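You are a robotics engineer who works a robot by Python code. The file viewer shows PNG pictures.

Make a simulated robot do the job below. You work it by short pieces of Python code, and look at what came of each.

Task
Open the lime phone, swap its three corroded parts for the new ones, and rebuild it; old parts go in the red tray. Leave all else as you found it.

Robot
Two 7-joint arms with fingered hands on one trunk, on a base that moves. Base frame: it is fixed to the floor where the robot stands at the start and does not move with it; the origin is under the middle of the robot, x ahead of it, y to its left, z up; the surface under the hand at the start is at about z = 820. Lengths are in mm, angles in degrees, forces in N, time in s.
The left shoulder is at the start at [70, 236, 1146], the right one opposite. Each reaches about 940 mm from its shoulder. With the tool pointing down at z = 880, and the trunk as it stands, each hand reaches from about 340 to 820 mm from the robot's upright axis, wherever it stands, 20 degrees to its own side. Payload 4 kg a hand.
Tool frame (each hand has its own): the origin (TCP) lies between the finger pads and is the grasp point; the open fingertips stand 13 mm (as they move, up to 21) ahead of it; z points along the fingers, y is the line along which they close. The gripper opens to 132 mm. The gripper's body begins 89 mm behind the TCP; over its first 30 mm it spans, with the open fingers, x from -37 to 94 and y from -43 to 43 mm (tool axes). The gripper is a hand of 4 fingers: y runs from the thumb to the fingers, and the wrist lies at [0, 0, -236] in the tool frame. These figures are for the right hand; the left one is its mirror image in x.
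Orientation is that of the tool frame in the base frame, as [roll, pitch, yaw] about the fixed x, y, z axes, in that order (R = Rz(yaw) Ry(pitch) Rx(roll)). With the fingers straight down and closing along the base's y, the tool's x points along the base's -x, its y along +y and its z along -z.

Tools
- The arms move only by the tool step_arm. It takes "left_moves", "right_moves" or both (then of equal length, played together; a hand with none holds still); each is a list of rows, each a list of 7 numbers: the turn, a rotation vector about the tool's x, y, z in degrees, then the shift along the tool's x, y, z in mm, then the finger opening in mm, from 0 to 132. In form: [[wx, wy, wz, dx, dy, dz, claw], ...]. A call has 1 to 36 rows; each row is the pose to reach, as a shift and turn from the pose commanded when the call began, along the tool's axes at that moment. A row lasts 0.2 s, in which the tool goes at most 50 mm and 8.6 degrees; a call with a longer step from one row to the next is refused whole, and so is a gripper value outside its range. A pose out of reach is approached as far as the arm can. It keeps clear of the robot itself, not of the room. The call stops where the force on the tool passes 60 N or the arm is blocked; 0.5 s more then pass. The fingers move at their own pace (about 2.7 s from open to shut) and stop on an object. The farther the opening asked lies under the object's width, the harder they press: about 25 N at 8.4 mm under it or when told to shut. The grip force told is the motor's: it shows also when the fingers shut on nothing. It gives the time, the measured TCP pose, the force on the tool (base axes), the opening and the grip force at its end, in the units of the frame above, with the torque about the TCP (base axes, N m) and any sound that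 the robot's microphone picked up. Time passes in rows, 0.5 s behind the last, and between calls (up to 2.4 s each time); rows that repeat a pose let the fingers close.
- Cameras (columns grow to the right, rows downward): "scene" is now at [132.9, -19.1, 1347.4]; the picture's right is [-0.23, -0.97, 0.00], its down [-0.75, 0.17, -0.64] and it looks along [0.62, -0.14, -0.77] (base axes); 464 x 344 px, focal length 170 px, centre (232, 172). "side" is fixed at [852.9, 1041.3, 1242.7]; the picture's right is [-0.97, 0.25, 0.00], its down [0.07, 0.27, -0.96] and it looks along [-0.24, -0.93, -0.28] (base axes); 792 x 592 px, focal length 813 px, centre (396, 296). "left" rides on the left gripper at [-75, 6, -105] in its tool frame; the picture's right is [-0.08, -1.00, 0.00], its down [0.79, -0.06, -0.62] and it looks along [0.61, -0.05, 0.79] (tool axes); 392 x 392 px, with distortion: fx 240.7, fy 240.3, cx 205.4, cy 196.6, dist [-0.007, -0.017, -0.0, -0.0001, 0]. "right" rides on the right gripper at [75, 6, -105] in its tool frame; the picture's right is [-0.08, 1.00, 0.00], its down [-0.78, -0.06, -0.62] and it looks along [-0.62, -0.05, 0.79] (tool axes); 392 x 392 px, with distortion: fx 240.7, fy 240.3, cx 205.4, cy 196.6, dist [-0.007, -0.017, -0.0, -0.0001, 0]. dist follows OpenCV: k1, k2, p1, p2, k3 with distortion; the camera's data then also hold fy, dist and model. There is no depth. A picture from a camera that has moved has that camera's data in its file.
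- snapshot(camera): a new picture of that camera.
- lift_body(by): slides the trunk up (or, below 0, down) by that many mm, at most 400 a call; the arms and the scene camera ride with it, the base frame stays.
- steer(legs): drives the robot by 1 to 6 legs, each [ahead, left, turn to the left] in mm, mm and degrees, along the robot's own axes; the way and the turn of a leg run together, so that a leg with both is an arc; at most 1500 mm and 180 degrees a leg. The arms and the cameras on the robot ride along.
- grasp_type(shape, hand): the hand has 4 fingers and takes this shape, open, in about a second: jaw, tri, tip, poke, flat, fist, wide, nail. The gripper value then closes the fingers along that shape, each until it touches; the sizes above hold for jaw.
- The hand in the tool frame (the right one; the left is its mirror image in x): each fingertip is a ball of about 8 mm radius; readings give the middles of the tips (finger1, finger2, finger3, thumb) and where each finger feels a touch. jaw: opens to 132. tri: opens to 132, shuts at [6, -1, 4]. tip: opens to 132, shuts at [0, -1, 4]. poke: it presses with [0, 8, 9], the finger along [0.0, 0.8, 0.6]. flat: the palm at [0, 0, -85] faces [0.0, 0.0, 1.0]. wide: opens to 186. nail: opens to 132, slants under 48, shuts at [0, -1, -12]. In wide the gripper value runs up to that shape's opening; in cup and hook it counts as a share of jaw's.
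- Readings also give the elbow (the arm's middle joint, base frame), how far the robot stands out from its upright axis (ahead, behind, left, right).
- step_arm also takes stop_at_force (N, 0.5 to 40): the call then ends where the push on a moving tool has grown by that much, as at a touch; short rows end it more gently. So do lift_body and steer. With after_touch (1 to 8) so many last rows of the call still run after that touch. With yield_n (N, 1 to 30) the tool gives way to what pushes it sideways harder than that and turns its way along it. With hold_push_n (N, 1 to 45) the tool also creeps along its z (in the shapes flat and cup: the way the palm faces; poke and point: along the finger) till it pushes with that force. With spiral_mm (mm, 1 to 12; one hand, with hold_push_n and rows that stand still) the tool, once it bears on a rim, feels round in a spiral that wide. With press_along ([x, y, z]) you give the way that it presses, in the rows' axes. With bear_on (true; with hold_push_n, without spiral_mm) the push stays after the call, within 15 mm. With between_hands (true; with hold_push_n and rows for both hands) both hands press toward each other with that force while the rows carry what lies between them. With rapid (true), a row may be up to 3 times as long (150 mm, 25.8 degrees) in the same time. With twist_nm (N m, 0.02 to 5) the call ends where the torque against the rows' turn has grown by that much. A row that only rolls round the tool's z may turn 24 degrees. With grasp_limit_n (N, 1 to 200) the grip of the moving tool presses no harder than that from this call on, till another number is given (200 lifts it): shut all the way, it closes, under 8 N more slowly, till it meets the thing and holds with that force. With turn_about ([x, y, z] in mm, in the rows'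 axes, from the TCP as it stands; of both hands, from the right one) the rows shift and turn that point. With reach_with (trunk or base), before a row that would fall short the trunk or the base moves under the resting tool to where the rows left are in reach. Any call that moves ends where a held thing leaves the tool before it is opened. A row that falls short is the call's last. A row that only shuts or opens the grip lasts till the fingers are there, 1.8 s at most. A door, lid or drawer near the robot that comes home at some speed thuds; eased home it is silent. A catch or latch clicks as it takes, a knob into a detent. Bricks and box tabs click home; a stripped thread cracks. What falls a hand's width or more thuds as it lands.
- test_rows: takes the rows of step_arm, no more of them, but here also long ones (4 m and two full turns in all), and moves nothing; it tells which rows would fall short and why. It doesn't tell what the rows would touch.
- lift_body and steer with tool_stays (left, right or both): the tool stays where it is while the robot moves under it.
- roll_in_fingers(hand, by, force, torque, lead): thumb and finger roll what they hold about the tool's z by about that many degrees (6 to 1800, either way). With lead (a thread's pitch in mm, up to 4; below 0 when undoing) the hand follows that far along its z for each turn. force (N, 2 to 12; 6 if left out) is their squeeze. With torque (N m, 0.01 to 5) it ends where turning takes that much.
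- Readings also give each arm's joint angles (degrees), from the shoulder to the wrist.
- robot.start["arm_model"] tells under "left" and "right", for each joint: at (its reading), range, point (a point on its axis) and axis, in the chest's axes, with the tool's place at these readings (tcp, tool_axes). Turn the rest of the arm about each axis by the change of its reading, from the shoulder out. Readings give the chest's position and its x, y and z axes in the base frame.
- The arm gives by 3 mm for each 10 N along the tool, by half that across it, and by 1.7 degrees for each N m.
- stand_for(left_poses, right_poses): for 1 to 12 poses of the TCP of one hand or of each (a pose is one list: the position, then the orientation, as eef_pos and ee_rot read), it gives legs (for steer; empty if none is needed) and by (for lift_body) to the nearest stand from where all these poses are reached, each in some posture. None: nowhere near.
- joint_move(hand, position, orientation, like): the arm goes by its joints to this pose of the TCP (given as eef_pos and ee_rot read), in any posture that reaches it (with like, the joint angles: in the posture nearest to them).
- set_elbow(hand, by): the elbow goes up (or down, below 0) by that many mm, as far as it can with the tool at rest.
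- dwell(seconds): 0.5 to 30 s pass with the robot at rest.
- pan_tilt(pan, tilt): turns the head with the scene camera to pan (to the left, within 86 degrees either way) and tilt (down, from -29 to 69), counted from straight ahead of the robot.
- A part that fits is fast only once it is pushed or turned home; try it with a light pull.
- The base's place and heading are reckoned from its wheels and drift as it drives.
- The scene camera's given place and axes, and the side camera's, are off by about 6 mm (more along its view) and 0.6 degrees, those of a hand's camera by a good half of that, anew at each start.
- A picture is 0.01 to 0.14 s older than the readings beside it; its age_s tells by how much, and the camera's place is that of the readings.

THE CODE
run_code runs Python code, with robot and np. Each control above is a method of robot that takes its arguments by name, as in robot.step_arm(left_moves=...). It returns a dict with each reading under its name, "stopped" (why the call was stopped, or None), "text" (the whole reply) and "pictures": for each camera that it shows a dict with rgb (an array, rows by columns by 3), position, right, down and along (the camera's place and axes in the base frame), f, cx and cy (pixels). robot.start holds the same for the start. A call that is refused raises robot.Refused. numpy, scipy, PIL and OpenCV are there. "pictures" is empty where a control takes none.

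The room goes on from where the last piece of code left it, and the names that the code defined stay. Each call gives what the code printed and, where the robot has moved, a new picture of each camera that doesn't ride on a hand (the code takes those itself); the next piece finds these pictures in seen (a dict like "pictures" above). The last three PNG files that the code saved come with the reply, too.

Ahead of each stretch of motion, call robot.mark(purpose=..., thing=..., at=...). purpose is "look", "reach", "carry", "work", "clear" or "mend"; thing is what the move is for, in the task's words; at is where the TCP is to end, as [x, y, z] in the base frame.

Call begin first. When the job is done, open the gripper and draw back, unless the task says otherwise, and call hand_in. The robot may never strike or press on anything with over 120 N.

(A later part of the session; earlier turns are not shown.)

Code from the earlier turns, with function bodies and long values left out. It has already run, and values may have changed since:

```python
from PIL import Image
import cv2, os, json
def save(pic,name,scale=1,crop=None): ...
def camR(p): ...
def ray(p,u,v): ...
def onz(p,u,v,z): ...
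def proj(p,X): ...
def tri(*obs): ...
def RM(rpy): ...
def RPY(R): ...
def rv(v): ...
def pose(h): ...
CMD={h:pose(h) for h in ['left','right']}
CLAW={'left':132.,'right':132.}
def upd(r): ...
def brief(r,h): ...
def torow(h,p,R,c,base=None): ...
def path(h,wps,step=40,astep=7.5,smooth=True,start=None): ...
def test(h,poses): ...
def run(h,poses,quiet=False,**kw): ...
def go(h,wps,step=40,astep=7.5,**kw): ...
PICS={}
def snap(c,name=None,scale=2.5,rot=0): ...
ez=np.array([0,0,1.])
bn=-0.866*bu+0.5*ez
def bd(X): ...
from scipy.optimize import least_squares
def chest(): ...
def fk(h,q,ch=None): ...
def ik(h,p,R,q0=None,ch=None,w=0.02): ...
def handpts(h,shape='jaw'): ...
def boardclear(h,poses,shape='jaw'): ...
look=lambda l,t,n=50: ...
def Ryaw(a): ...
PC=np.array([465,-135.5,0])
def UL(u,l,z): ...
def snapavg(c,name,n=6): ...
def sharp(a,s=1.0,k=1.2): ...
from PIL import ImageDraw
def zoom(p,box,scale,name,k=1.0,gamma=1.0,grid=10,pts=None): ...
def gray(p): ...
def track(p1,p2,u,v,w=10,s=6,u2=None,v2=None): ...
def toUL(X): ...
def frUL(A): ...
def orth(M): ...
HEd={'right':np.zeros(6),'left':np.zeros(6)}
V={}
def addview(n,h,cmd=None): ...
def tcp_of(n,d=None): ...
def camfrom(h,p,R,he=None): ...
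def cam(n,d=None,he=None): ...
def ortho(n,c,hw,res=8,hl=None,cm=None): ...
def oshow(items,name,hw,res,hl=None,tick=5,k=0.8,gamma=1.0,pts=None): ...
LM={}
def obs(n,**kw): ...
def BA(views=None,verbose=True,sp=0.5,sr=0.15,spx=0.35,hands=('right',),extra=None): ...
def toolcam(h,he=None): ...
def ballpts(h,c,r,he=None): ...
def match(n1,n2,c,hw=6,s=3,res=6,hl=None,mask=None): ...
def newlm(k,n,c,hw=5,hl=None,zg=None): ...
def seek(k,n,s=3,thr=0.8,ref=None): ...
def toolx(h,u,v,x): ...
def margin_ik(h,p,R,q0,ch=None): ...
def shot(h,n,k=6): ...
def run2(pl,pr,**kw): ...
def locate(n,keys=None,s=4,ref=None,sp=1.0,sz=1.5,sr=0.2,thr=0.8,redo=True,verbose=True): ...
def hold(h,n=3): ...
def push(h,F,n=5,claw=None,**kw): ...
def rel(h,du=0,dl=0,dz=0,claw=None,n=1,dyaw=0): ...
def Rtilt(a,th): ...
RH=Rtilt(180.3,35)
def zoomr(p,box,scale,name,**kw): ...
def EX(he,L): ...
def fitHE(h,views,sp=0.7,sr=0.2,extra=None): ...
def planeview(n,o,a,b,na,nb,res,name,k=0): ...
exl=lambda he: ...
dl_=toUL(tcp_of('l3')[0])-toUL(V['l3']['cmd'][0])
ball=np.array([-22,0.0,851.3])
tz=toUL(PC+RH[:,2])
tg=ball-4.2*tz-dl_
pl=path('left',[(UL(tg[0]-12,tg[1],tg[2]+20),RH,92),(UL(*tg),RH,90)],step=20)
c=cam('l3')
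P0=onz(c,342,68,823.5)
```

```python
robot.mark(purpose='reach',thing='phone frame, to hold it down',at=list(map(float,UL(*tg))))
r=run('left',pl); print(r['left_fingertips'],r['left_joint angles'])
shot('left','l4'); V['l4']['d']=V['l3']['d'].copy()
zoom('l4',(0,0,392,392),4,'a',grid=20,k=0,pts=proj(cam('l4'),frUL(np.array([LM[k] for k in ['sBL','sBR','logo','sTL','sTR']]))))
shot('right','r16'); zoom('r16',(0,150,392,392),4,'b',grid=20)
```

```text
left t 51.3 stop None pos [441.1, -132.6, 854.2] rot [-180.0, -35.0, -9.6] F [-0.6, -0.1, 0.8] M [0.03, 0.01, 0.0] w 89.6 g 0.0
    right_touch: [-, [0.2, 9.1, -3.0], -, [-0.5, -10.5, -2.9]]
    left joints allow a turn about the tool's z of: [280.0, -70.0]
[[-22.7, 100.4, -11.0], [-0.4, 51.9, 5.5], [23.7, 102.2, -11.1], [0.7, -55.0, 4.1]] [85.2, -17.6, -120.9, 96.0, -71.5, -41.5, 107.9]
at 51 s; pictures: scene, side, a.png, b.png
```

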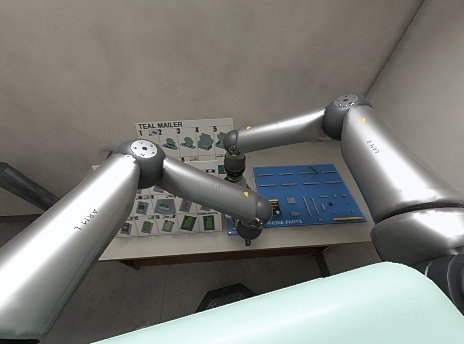

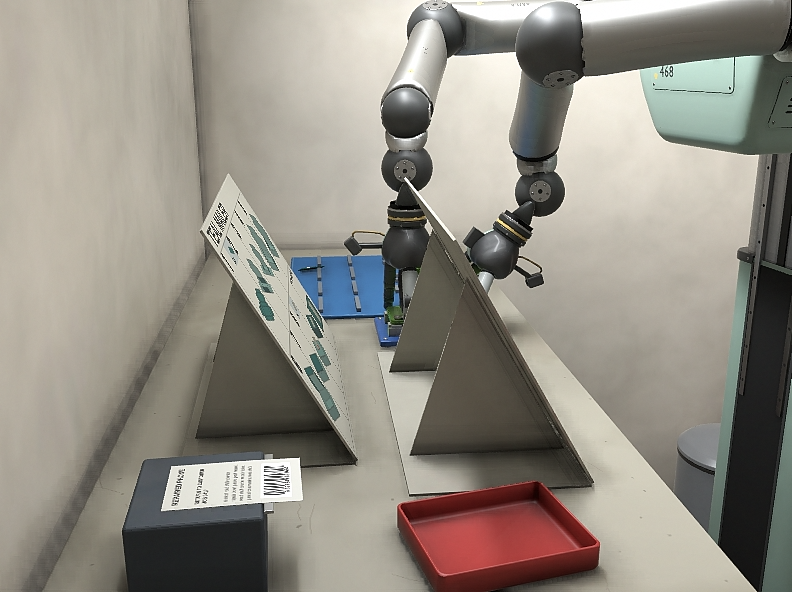

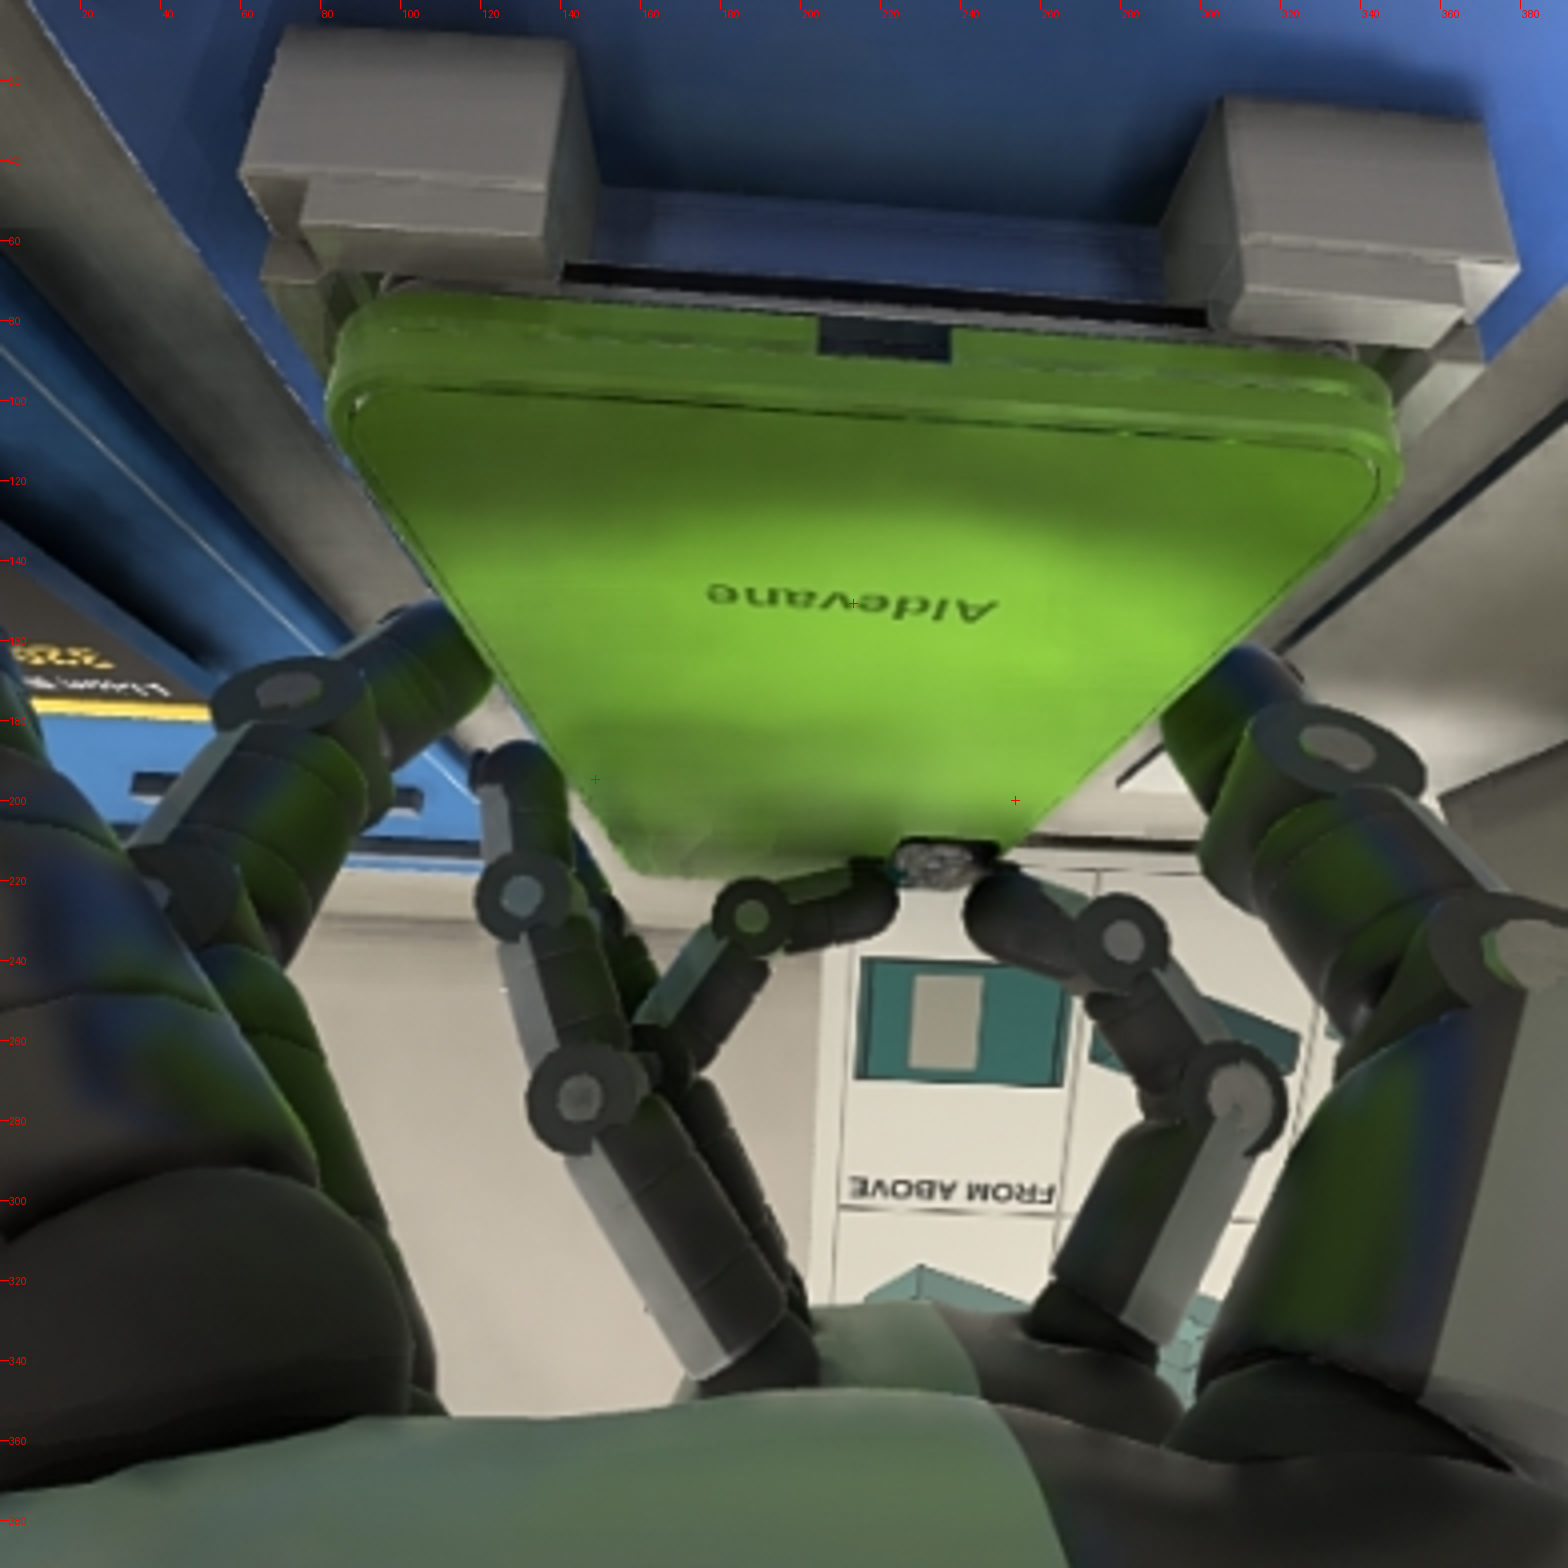

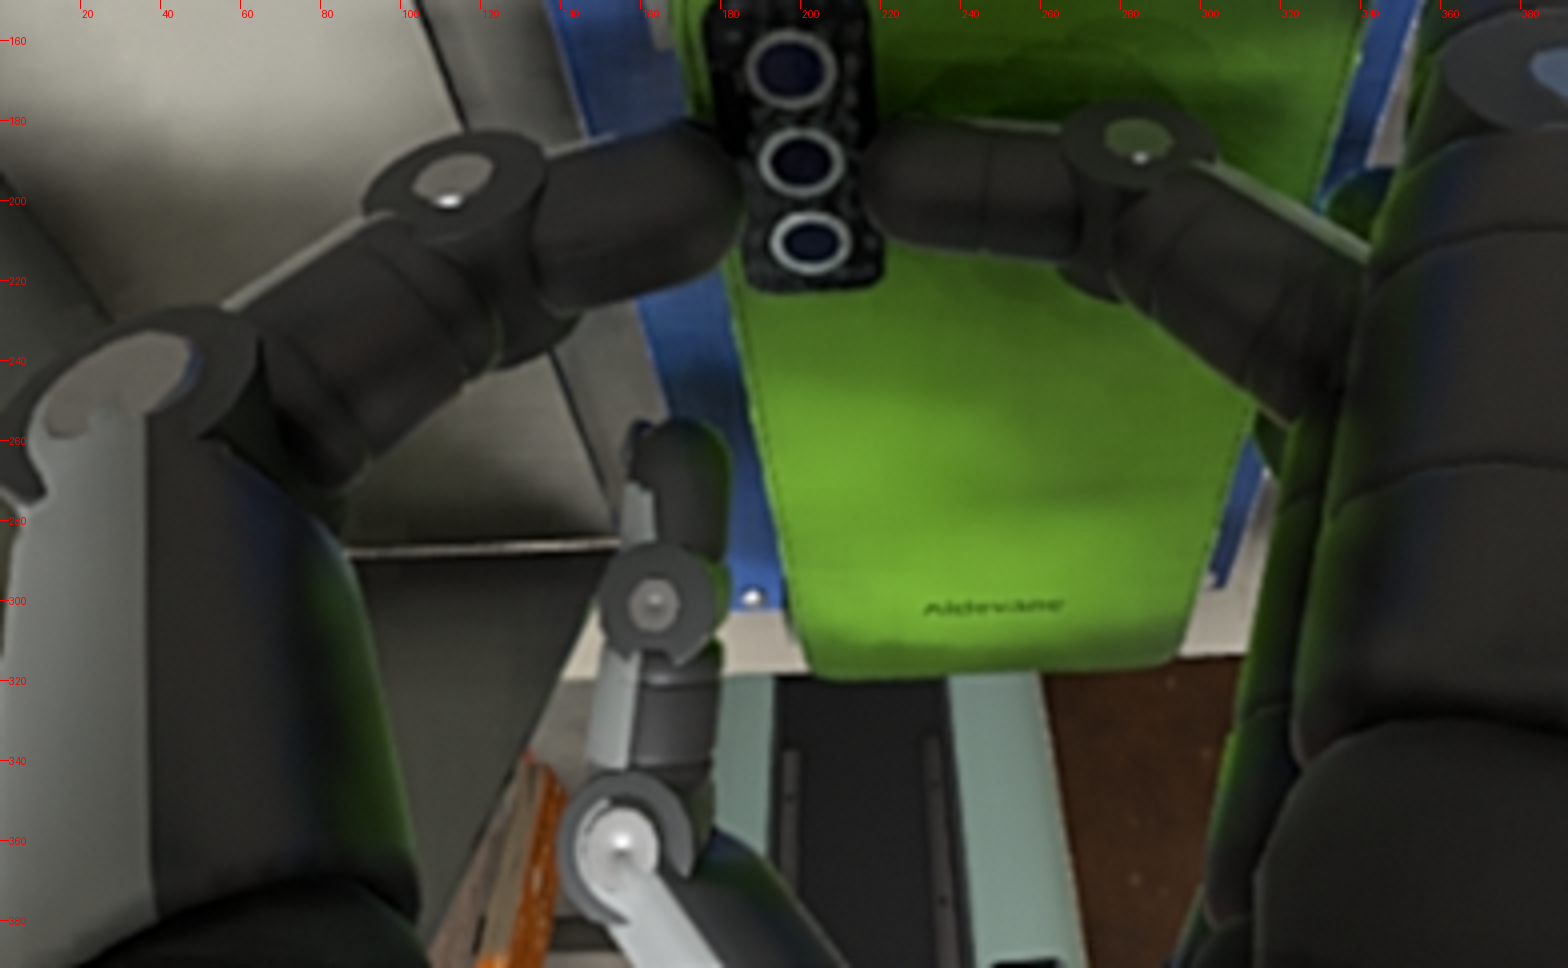

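```python
robot.mark(purpose='work',thing='phone frame, held down in the jig',at=list(map(float,CMD['left'][0])))
r=run('left',rel('left',dl=-0.2,claw=60)*3,grasp_limit_n=14); print(r['left_fingertips'])
r=run('left',rel('left',dz=-1.5,n=2)+rel('left',dz=-1.5)*3); print(r['left_fingertips']); brief(r,'right')
shot('left','l5'); V['l5']['d']=V['l3']['d'].copy()
zoomr('l5',(0,0,392,300),4,'a',grid=0,k=0)
```

```text
left t 53.0 stop None pos [440.7, -133.0, 853.8] rot [-180.0, -35.0, -9.6] F [-0.7, -1.7, -0.1] M [0.04, 0.01, -0.02] w 71.4 g 13.6
    left_mean force: [-0.54, -1.31, 0.24]
    left_touch: [-, [0.2, 38.5, 5.2], -, [0.5, -39.2, 4.7]]
    right_mean force: [0.37, 1.46, 0.61]
    right_touch: [-, [0.9, 9.0, -2.9], -, [-1.1, -10.2, -3.3]]
    left joints allow a turn about the tool's z of: [280.0, -70.0]
[[-22.2, 87.0, -0.3], [0.3, 43.1, 4.2], [23.5, 88.5, -1.1], [0.6, -45.5, 4.7]]
left t 54.3 stop None pos [440.6, -132.7, 853.6] rot [-179.8, -35.1, -9.7] F [1.9, -0.7, 0.8] M [0.07, -0.03, -0.07] w 79.0 g 14.0
    left_mean force: [1.2, -0.04, 0.16]
    left_touch: [-, [1.3, 37.5, 4.2], -, [-0.2, -38.9, 3.2]]
    right_mean force: [-0.93, 1.05, 1.08]
    right_touch: [-, [-0.1, 9.8, -3.2], -, [0.7, -10.4, -2.9]]
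    left joints allow a turn about the tool's z of: [280.0, -70.0]
[[-22.2, 77.8, 3.8], [0.6, 40.6, 5.4], [23.3, 80.2, 3.4], [-0.2, -46.2, 3.1]]
right t 54.3 stop None pos [518.7, -119.5, 855.1] rot [179.9, 0.3, -9.5] F [-1.8, 1.6, 2.0] M [-0.06, 0.02, 0.02] w 11.8 g 9.3
    left_mean force: [1.2, -0.04, 0.16]
    left_touch: [-, [1.3, 37.5, 4.2], -, [-0.2, -38.9, 3.2]]
    right_mean force: [-0.93, 1.05, 1.08]
    right_touch: [-, [-0.1, 9.8, -3.2], -, [0.7, -10.4, -2.9]]
    left joints allow a turn about the tool's z of: [280.0, -70.0]
at 54 s; pictures: scene, side, a.png
```

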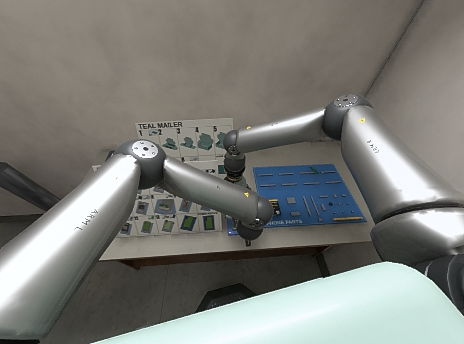

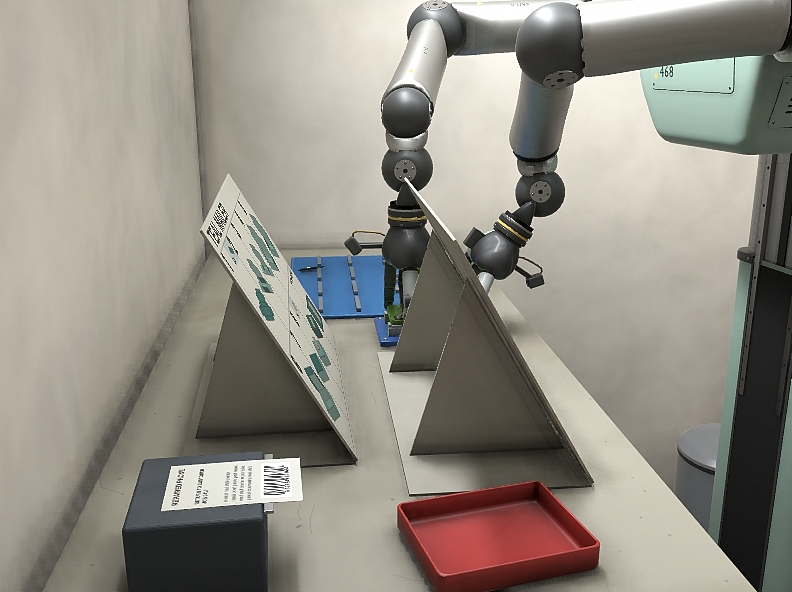

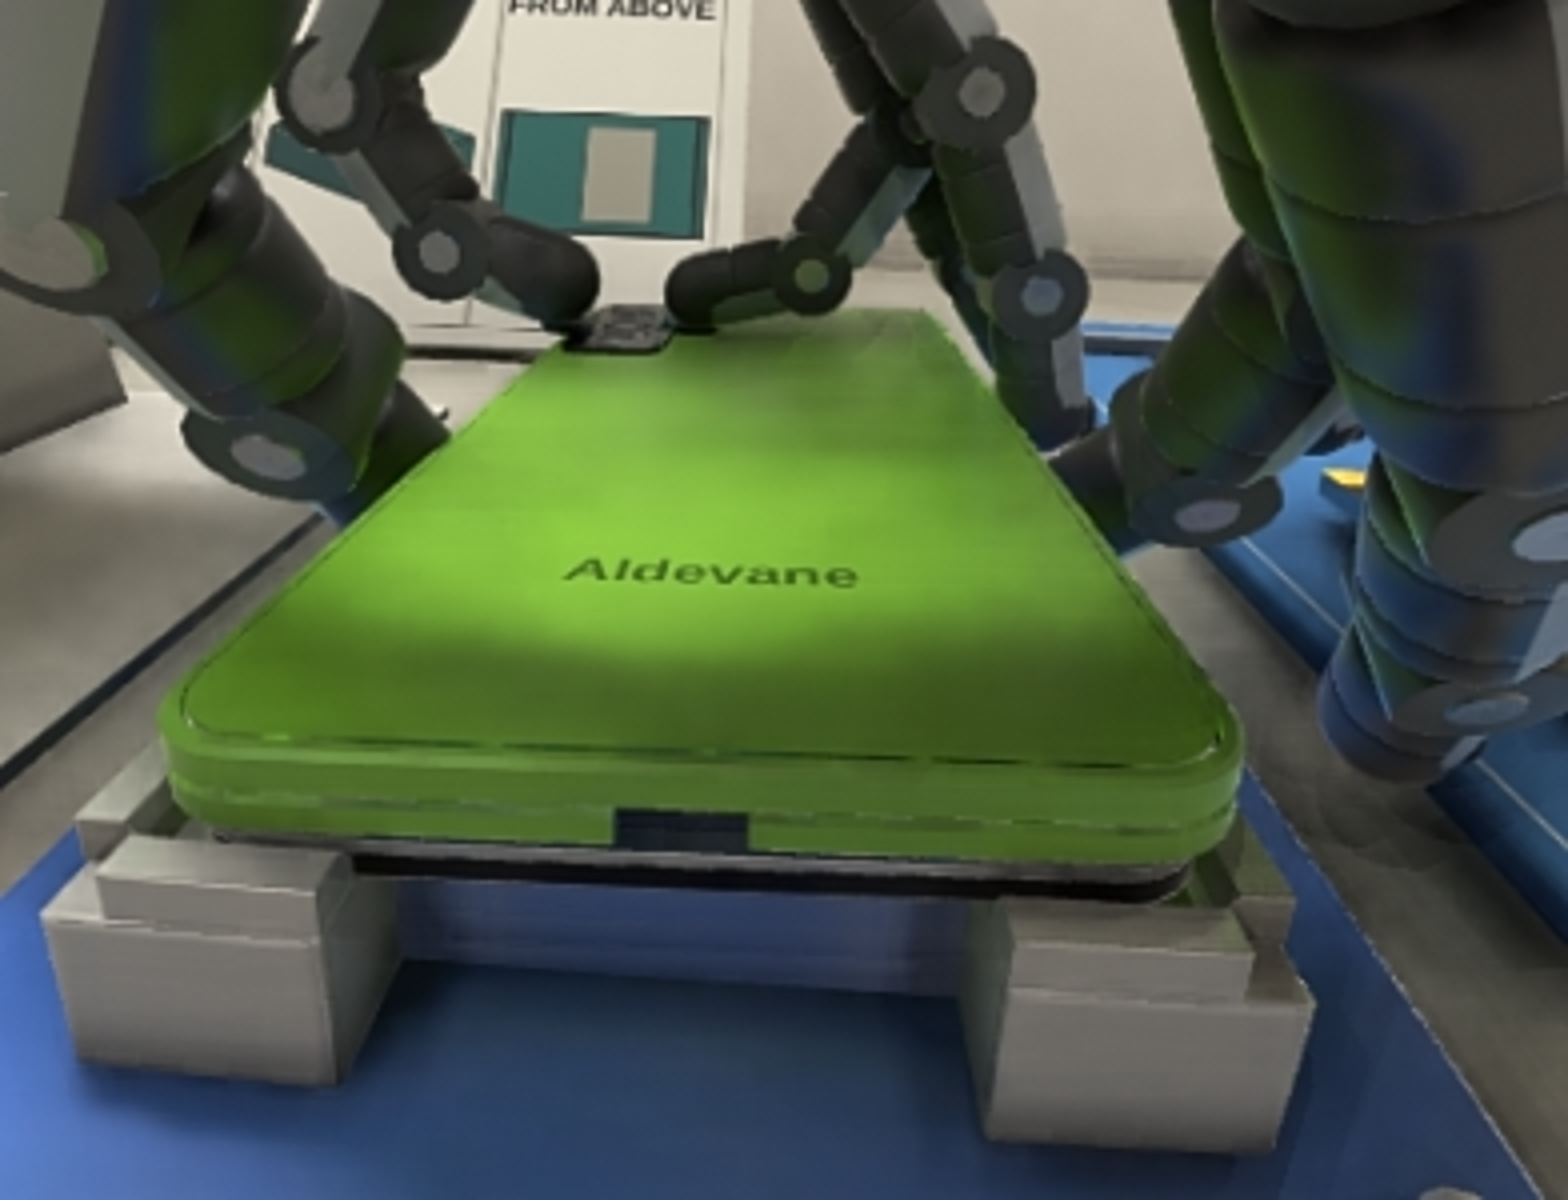

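```python
shot('right','r17'); 
zoom('r16',(130,240,330,392),4,'a',grid=20,gamma=0.7); zoom('r17',(130,240,330,392),4,'b',grid=20,gamma=0.7)
Image.fromarray(np.concatenate([np.asarray(Image.open(f)) for f in ['a.png','b.png']],1)).save('a.png')
zoomr('l4',(40,0,392,220),4,'b',grid=0,k=0,gamma=0.7); zoomr('l5',(40,0,392,220),4,'c',grid=0,k=0,gamma=0.7)
Image.fromarray(np.concatenate([np.asarray(Image.open(f)) for f in ['b.png','c.png']],0)).save('b.png'); os.remove('c.png')
for u,v in [(61,43),(136,47),(377,67),(311,62),(213,151),(221,85),(263,240)]: print(u,v,track(PICS['l4'],PICS['l5'],u,v,w=8,s=10)[0]-[u,v])
```

```text
61 43 [3.38 5.38]
136 47 [3.   5.25]
377 67 [1.75 4.12]
311 62 [2.   4.75]
213 151 [1.25 5.75]
221 85 [-3.12  7.12]
263 240 [0.88 1.12]
at 54 s; pictures: a.png, b.png
```

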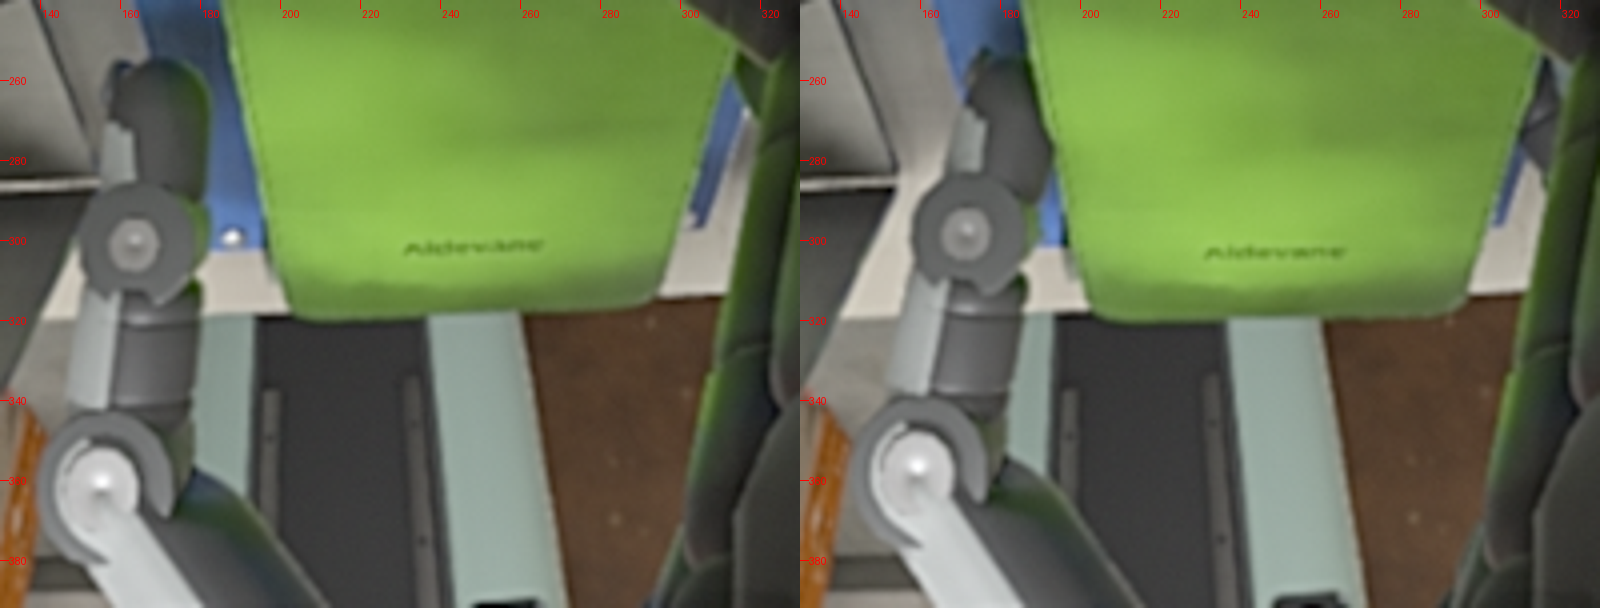

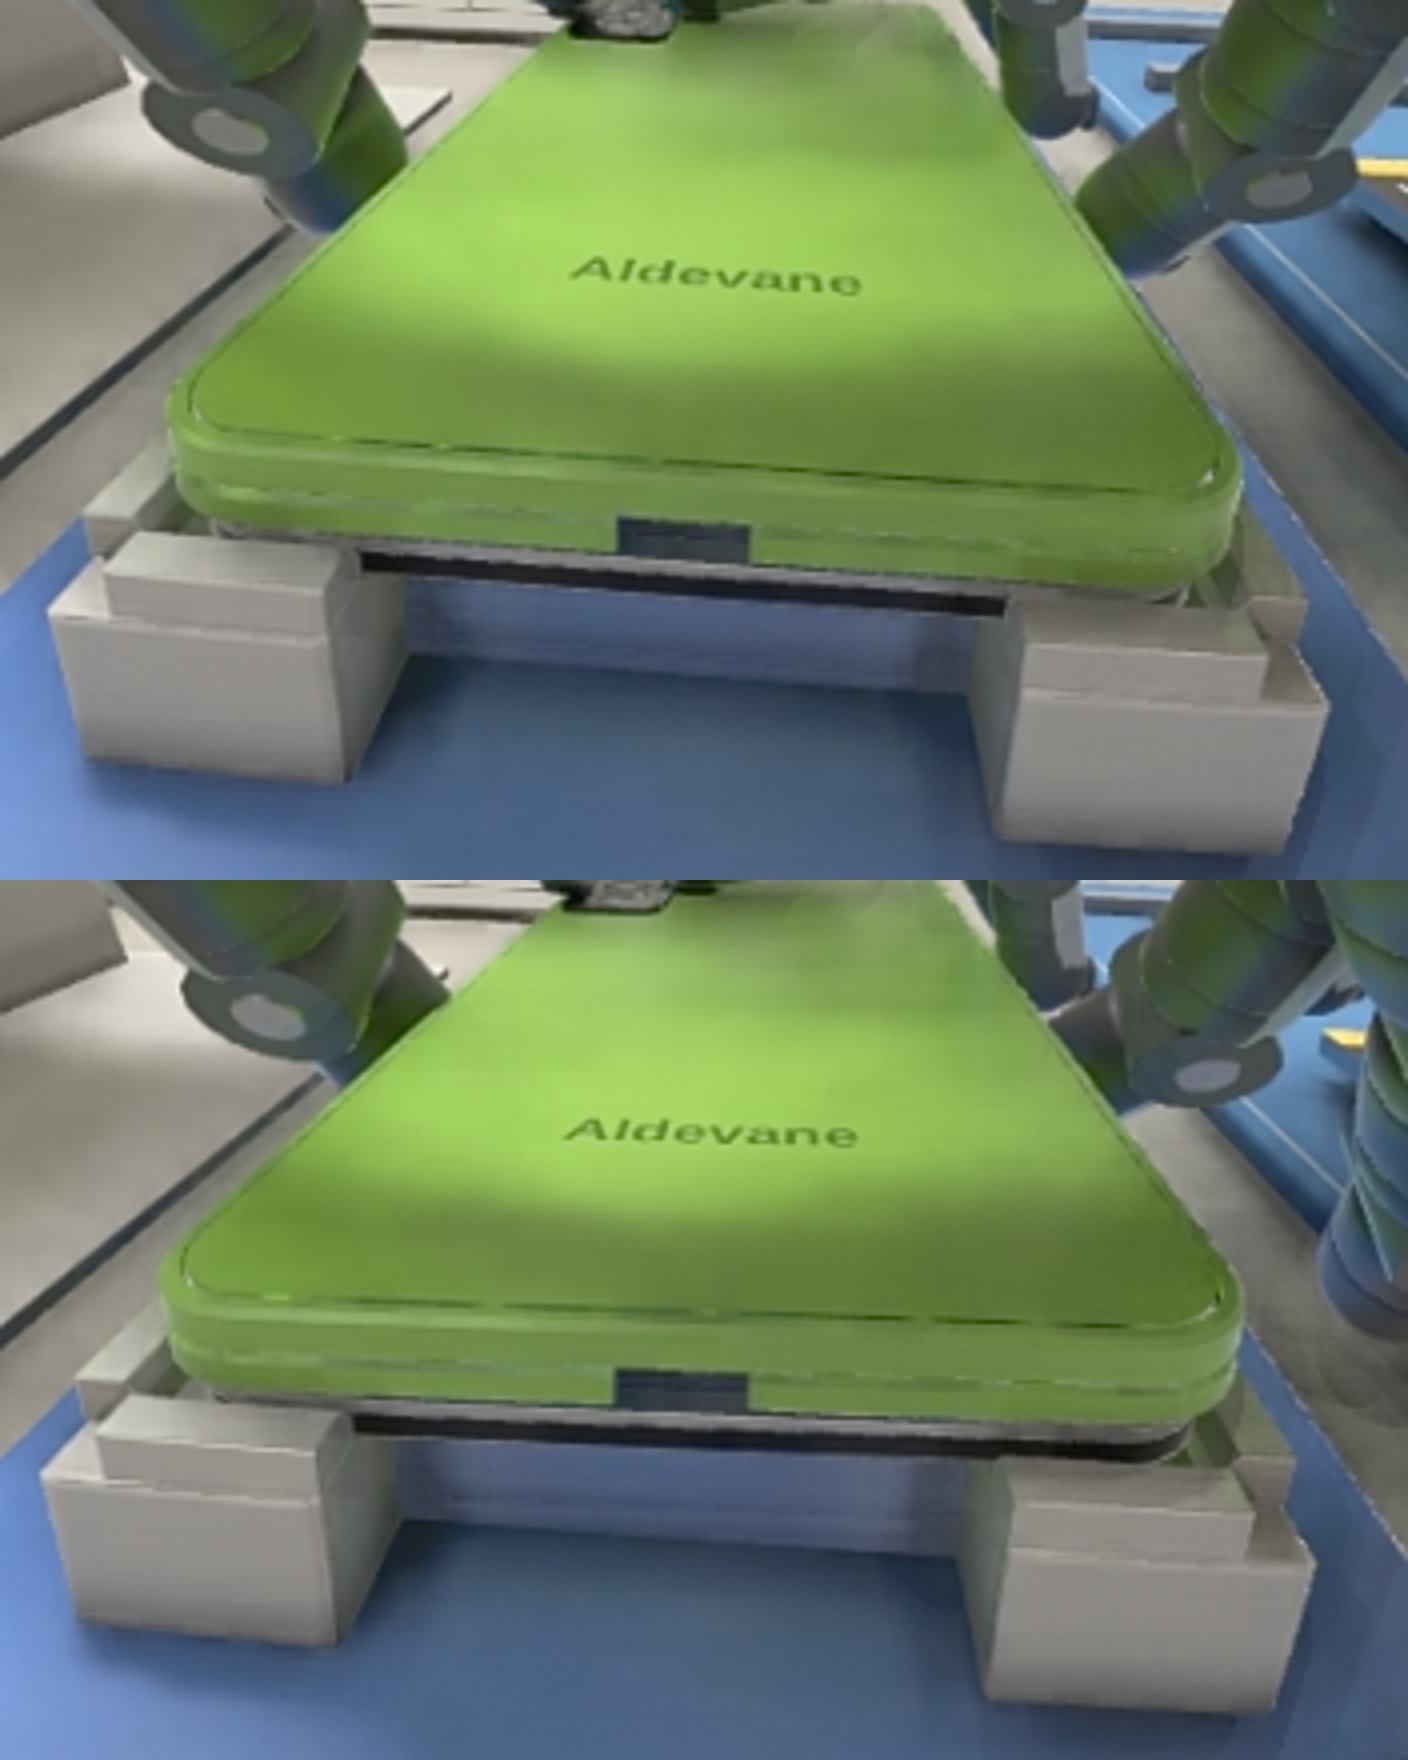

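```python
ball=np.array([-15,3.0,856.8+9+2]); tg=ball-4.2*tz-dl_
robot.mark(purpose='mend',thing='hold the phone down by its back',at=list(map(float,UL(*tg))))
p0=toUL(CMD['left'][0])
pl=rel('left',claw=88)+rel('left',claw=90)+path('left',[(UL(p0[0],p0[1],tg[2]+3),RH,90)],step=10)
pl[2:]=[(a,b,90.) for a,b,c in pl[2:]]
pl+=[(UL(tg[0],tg[1],tg[2]+2),RH,65.),(UL(*tg),RH,40.),(UL(*tg),RH,40.)]
r=run('left',pl); print(r['left_fingertips'])
shot('left','l6'); V['l6']['d']=V['l3']['d'].copy()
zoomr('l6',(0,0,392,300),4,'a',grid=0,k=0)
```

```text
left t 57.2 stop None pos [449.9, -129.9, 872.8] rot [-180.0, -35.1, -9.4] F [-0.3, -0.7, -0.5] M [0.0, -0.04, -0.04] w 60.0 g 2.4
    right_touch: [-, [0.6, 8.7, -3.1], -, [-0.3, -10.4, -2.9]]
    left joints allow a turn about the tool's z of: [280.0, -70.0]
[[-23.3, 102.8, -11.4], [0.7, 40.1, 5.0], [22.8, 102.2, -11.7], [0.1, -38.2, 3.7]]
at 57 s; pictures: scene, side, a.png
```

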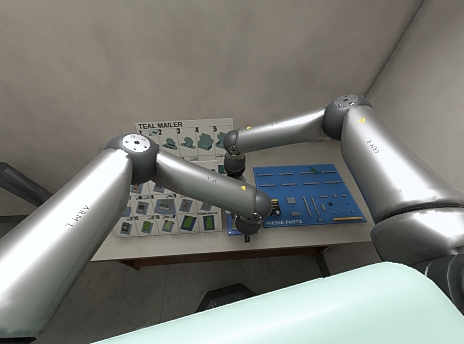

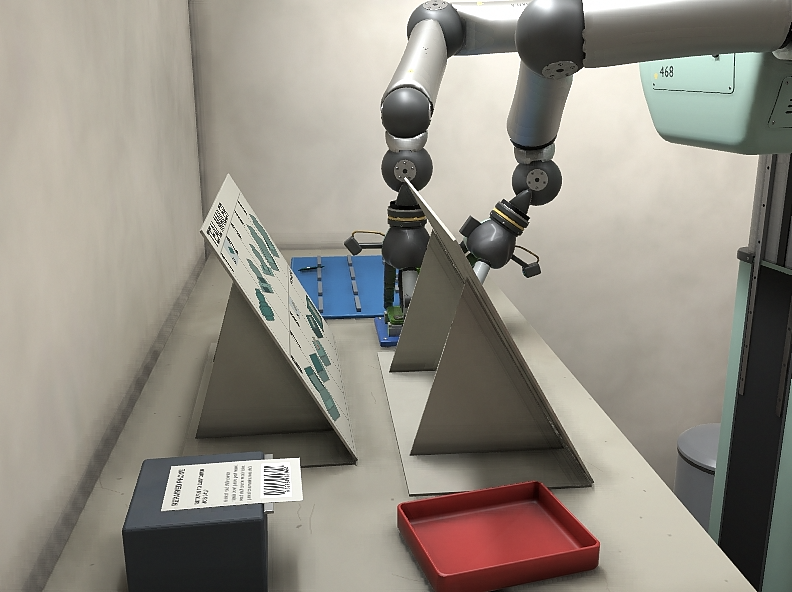

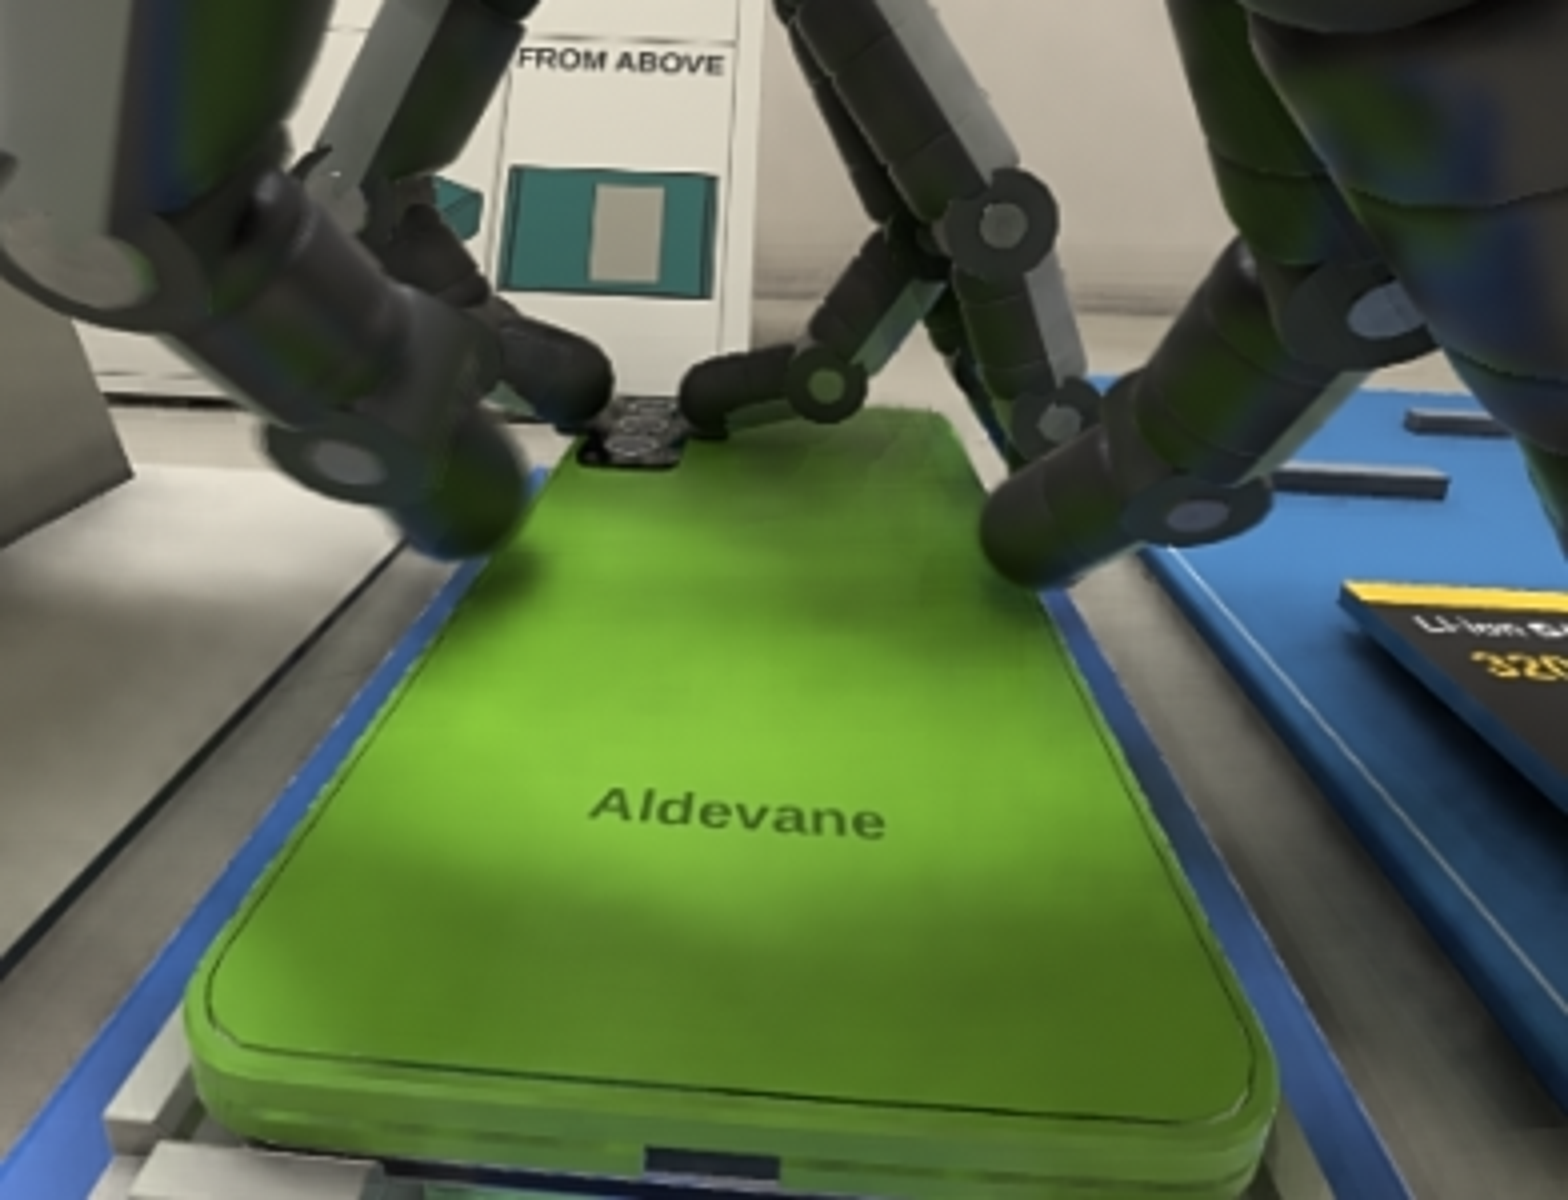

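```python
robot.mark(purpose='work',thing='hold the phone down in the jig',at=list(map(float,CMD['left'][0]-7*ez)))
r=run('left',hold('left',2)+rel('left',dz=-7,n=5)+rel('left',dz=-7)*2); print(r['left_fingertips'])
shot('left','l7'); V['l7']['d']=V['l3']['d'].copy()
zoomr('l7',(0,0,392,300),4,'a',grid=0,k=0)
```

```text
FAR from command
left t 59.3 stop None pos [449.7, -131.6, 871.6] rot [-179.4, -35.5, -9.9] F [0.2, 1.6, 18.3] M [0.27, -0.15, 0.09] w 40.0 g 0.0
    left_mean force: [0.49, 1.19, 17.41]
    left_touch: [-, [-4.8, 27.2, 13.4], -, [-6.1, -33.1, 14.1]]
    right_mean force: [1.58, 0.28, -0.35]
    right_touch: [-, [0.5, 8.7, -2.4], -, [0.2, -10.5, -4.0]]
    left joints allow a turn about the tool's z of: [280.0, -70.0]
[[-22.4, 102.0, -12.1], [-0.6, 28.2, 4.9], [22.9, 102.1, -12.5], [0.2, -29.3, 4.8]]
at 59 s; pictures: scene, side, a.png
```

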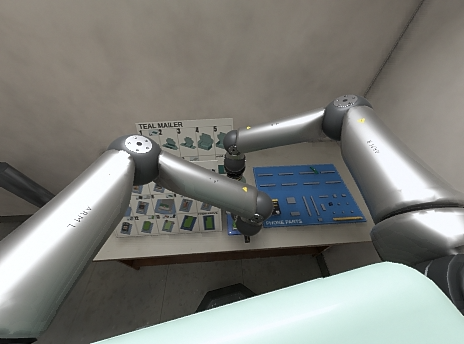

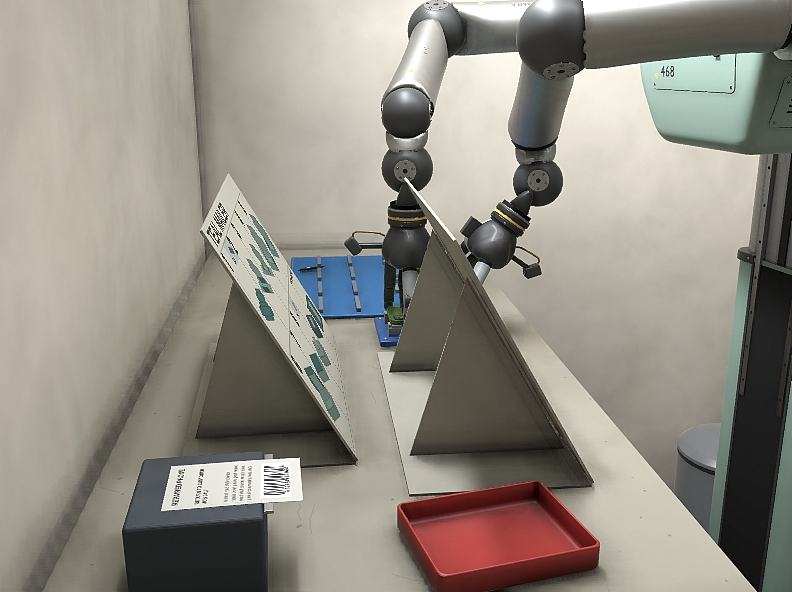

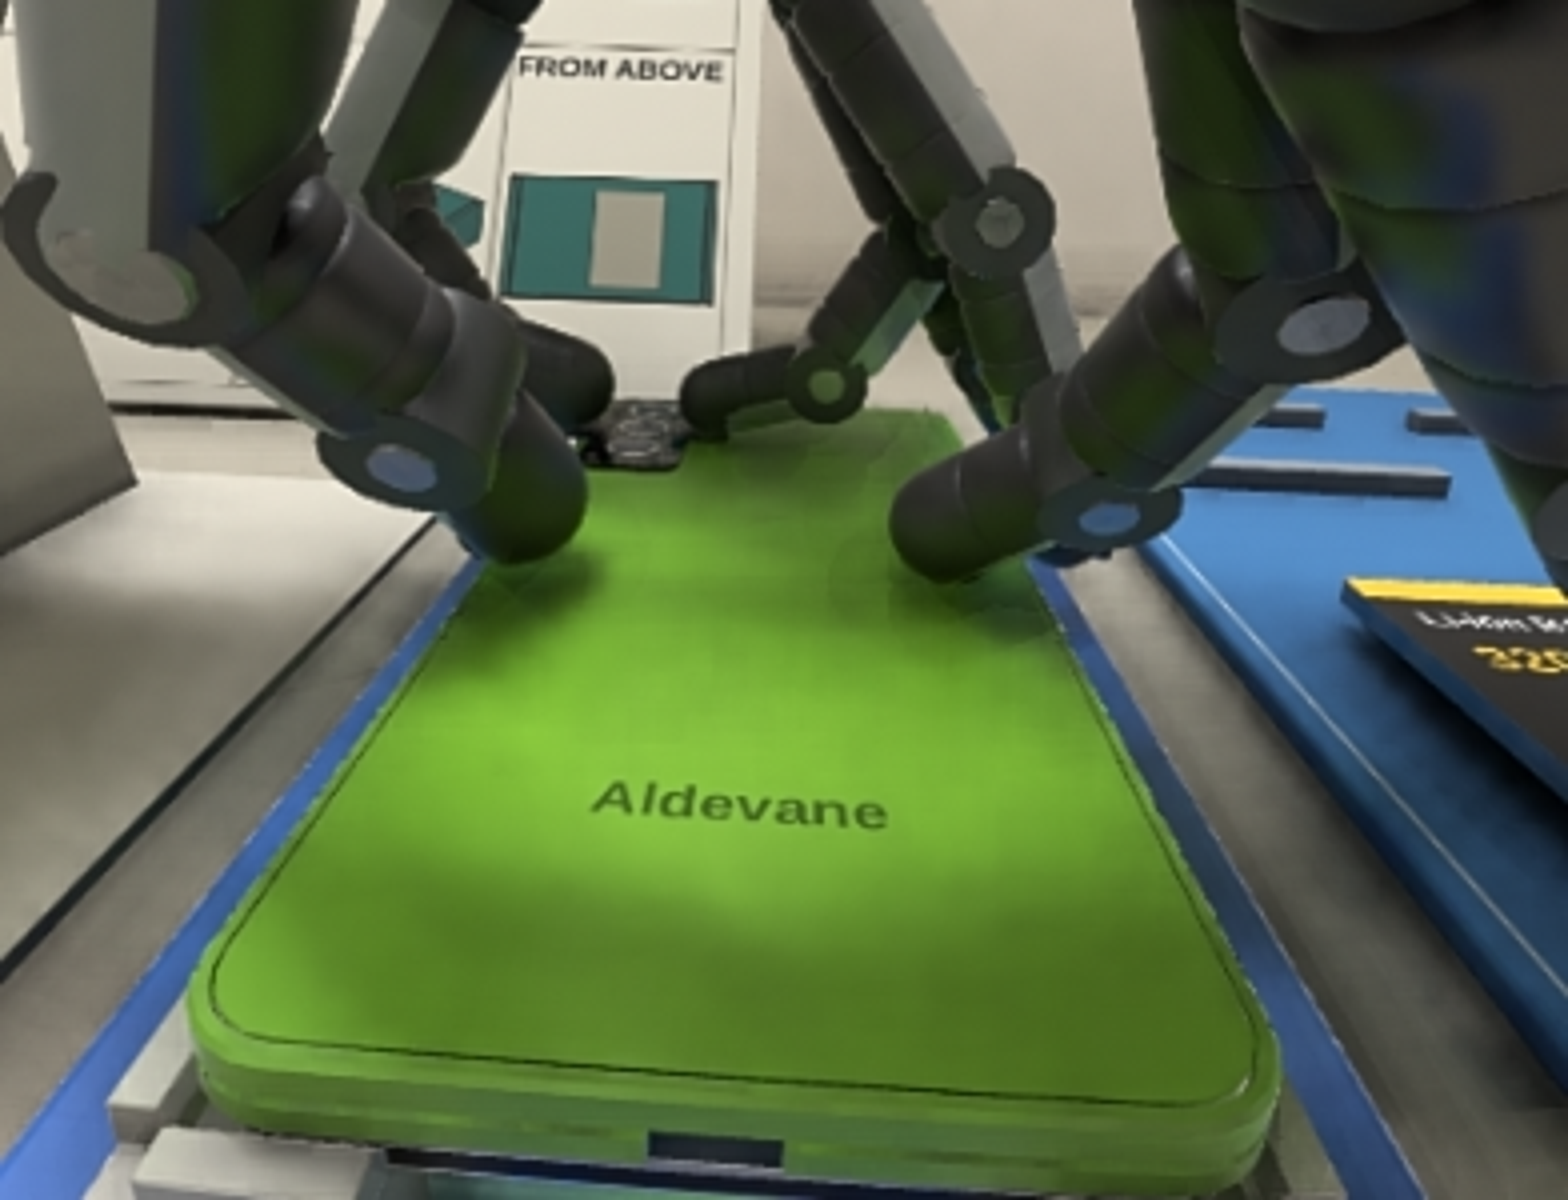

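```python
CMD['left']=(UL(*tg)-7*ez,RH)
def run(h,poses,quiet=False,**kw):
    r=None
    for i in range(0,len(poses),36):
        ch=poses[i:i+36]
        r=upd(robot.step_arm(**{h+'_moves':[torow(h,*q) for q in ch]},**kw))
        CLAW[h]=ch[-1][2]
        if r['stopped']:
            CMD[h]=pose(h); print('STOPPED; command reset to reading'); break
        CMD[h]=(ch[-1][0].copy(),ch[-1][1].copy())
        if np.linalg.norm(pose(h)[0]-CMD[h][0])>12: print('FAR from command'); break
    if not quiet: brief(r,h)
    return r
def brief(r,h):
    print(h,'t',r['t'],'stop',r['stopped'],'UL',toUL(np.array(r[h+'_eef_pos'])).round(1),'cmd',toUL(CMD[h][0]).round(1),'rot',r[h+'_ee_rot'],'F',r[h+'_contact_force'],'w',r[h+'_width'],'g',r[h+'_gripper_force'])
    ex=[l for l in r['text'].split('\n') if l.strip() and l.split(':')[0] not in robot.start and 'joints allow' not in l]
    if ex: print('    '+' | '.join(ex))
def mF(r,h): return np.array(r.get(h+'_mean force',r[h+'_contact_force']))
robot.mark(purpose='work',thing='camera lens cover',at=list(map(float,UL(51.7,26.3,865))))
for i in range(4):
    r=run('right',rel('right',dz=1.3,n=2)+rel('right',dz=1.3)*2)
    if i>0 and mF(r,'right')[2]>-0.8 or r['right_width']<8 or mF(r,'right')[2]<-8: break
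shot('right','r18'); zoom('r18',(140,110,270,230),8,'b',gamma=0.7)
shot('left','l8'); zoomr('l8',(180,160,290,230),12,'a',grid=0,k=0,gamma=0.7)
```

```text
right t 60.2 stop None UL [ 50.5  25.  855.1] cmd [ 51.7  26.3 855.7] rot [179.9, 0.3, -9.5] F [1.7, 1.3, -3.3] w 11.6 g 10.1
    left_mean force: [-0.04, 1.36, 19.08] | left_touch: [-, [-5.5, 26.9, 14.2], -, [-6.5, -32.4, 13.7]] | right_mean force: [2.78, 0.96, -2.38] | right_touch: [-, [0.8, 8.8, -3.2], -, [0.3, -9.3, -2.9]]
right t 61.8 stop None UL [ 50.9  25.9 856.4] cmd [ 51.7  26.3 857. ] rot [179.9, 0.3, -9.5] F [0.4, 0.6, 0.0] w 11.0 g 10.1
    left_mean force: [0.82, 1.66, 18.08] | left_touch: [-, [-5.4, 27.3, 13.4], -, [-6.5, -32.9, 14.4]] | right_mean force: [0.38, 0.66, 0.15] | right_touch: [-, [-0.2, 9.9, -2.2], -, [-0.2, -9.2, -3.6]] | heard: pop
at 62 s; pictures: scene, side, b.png, a.png
```

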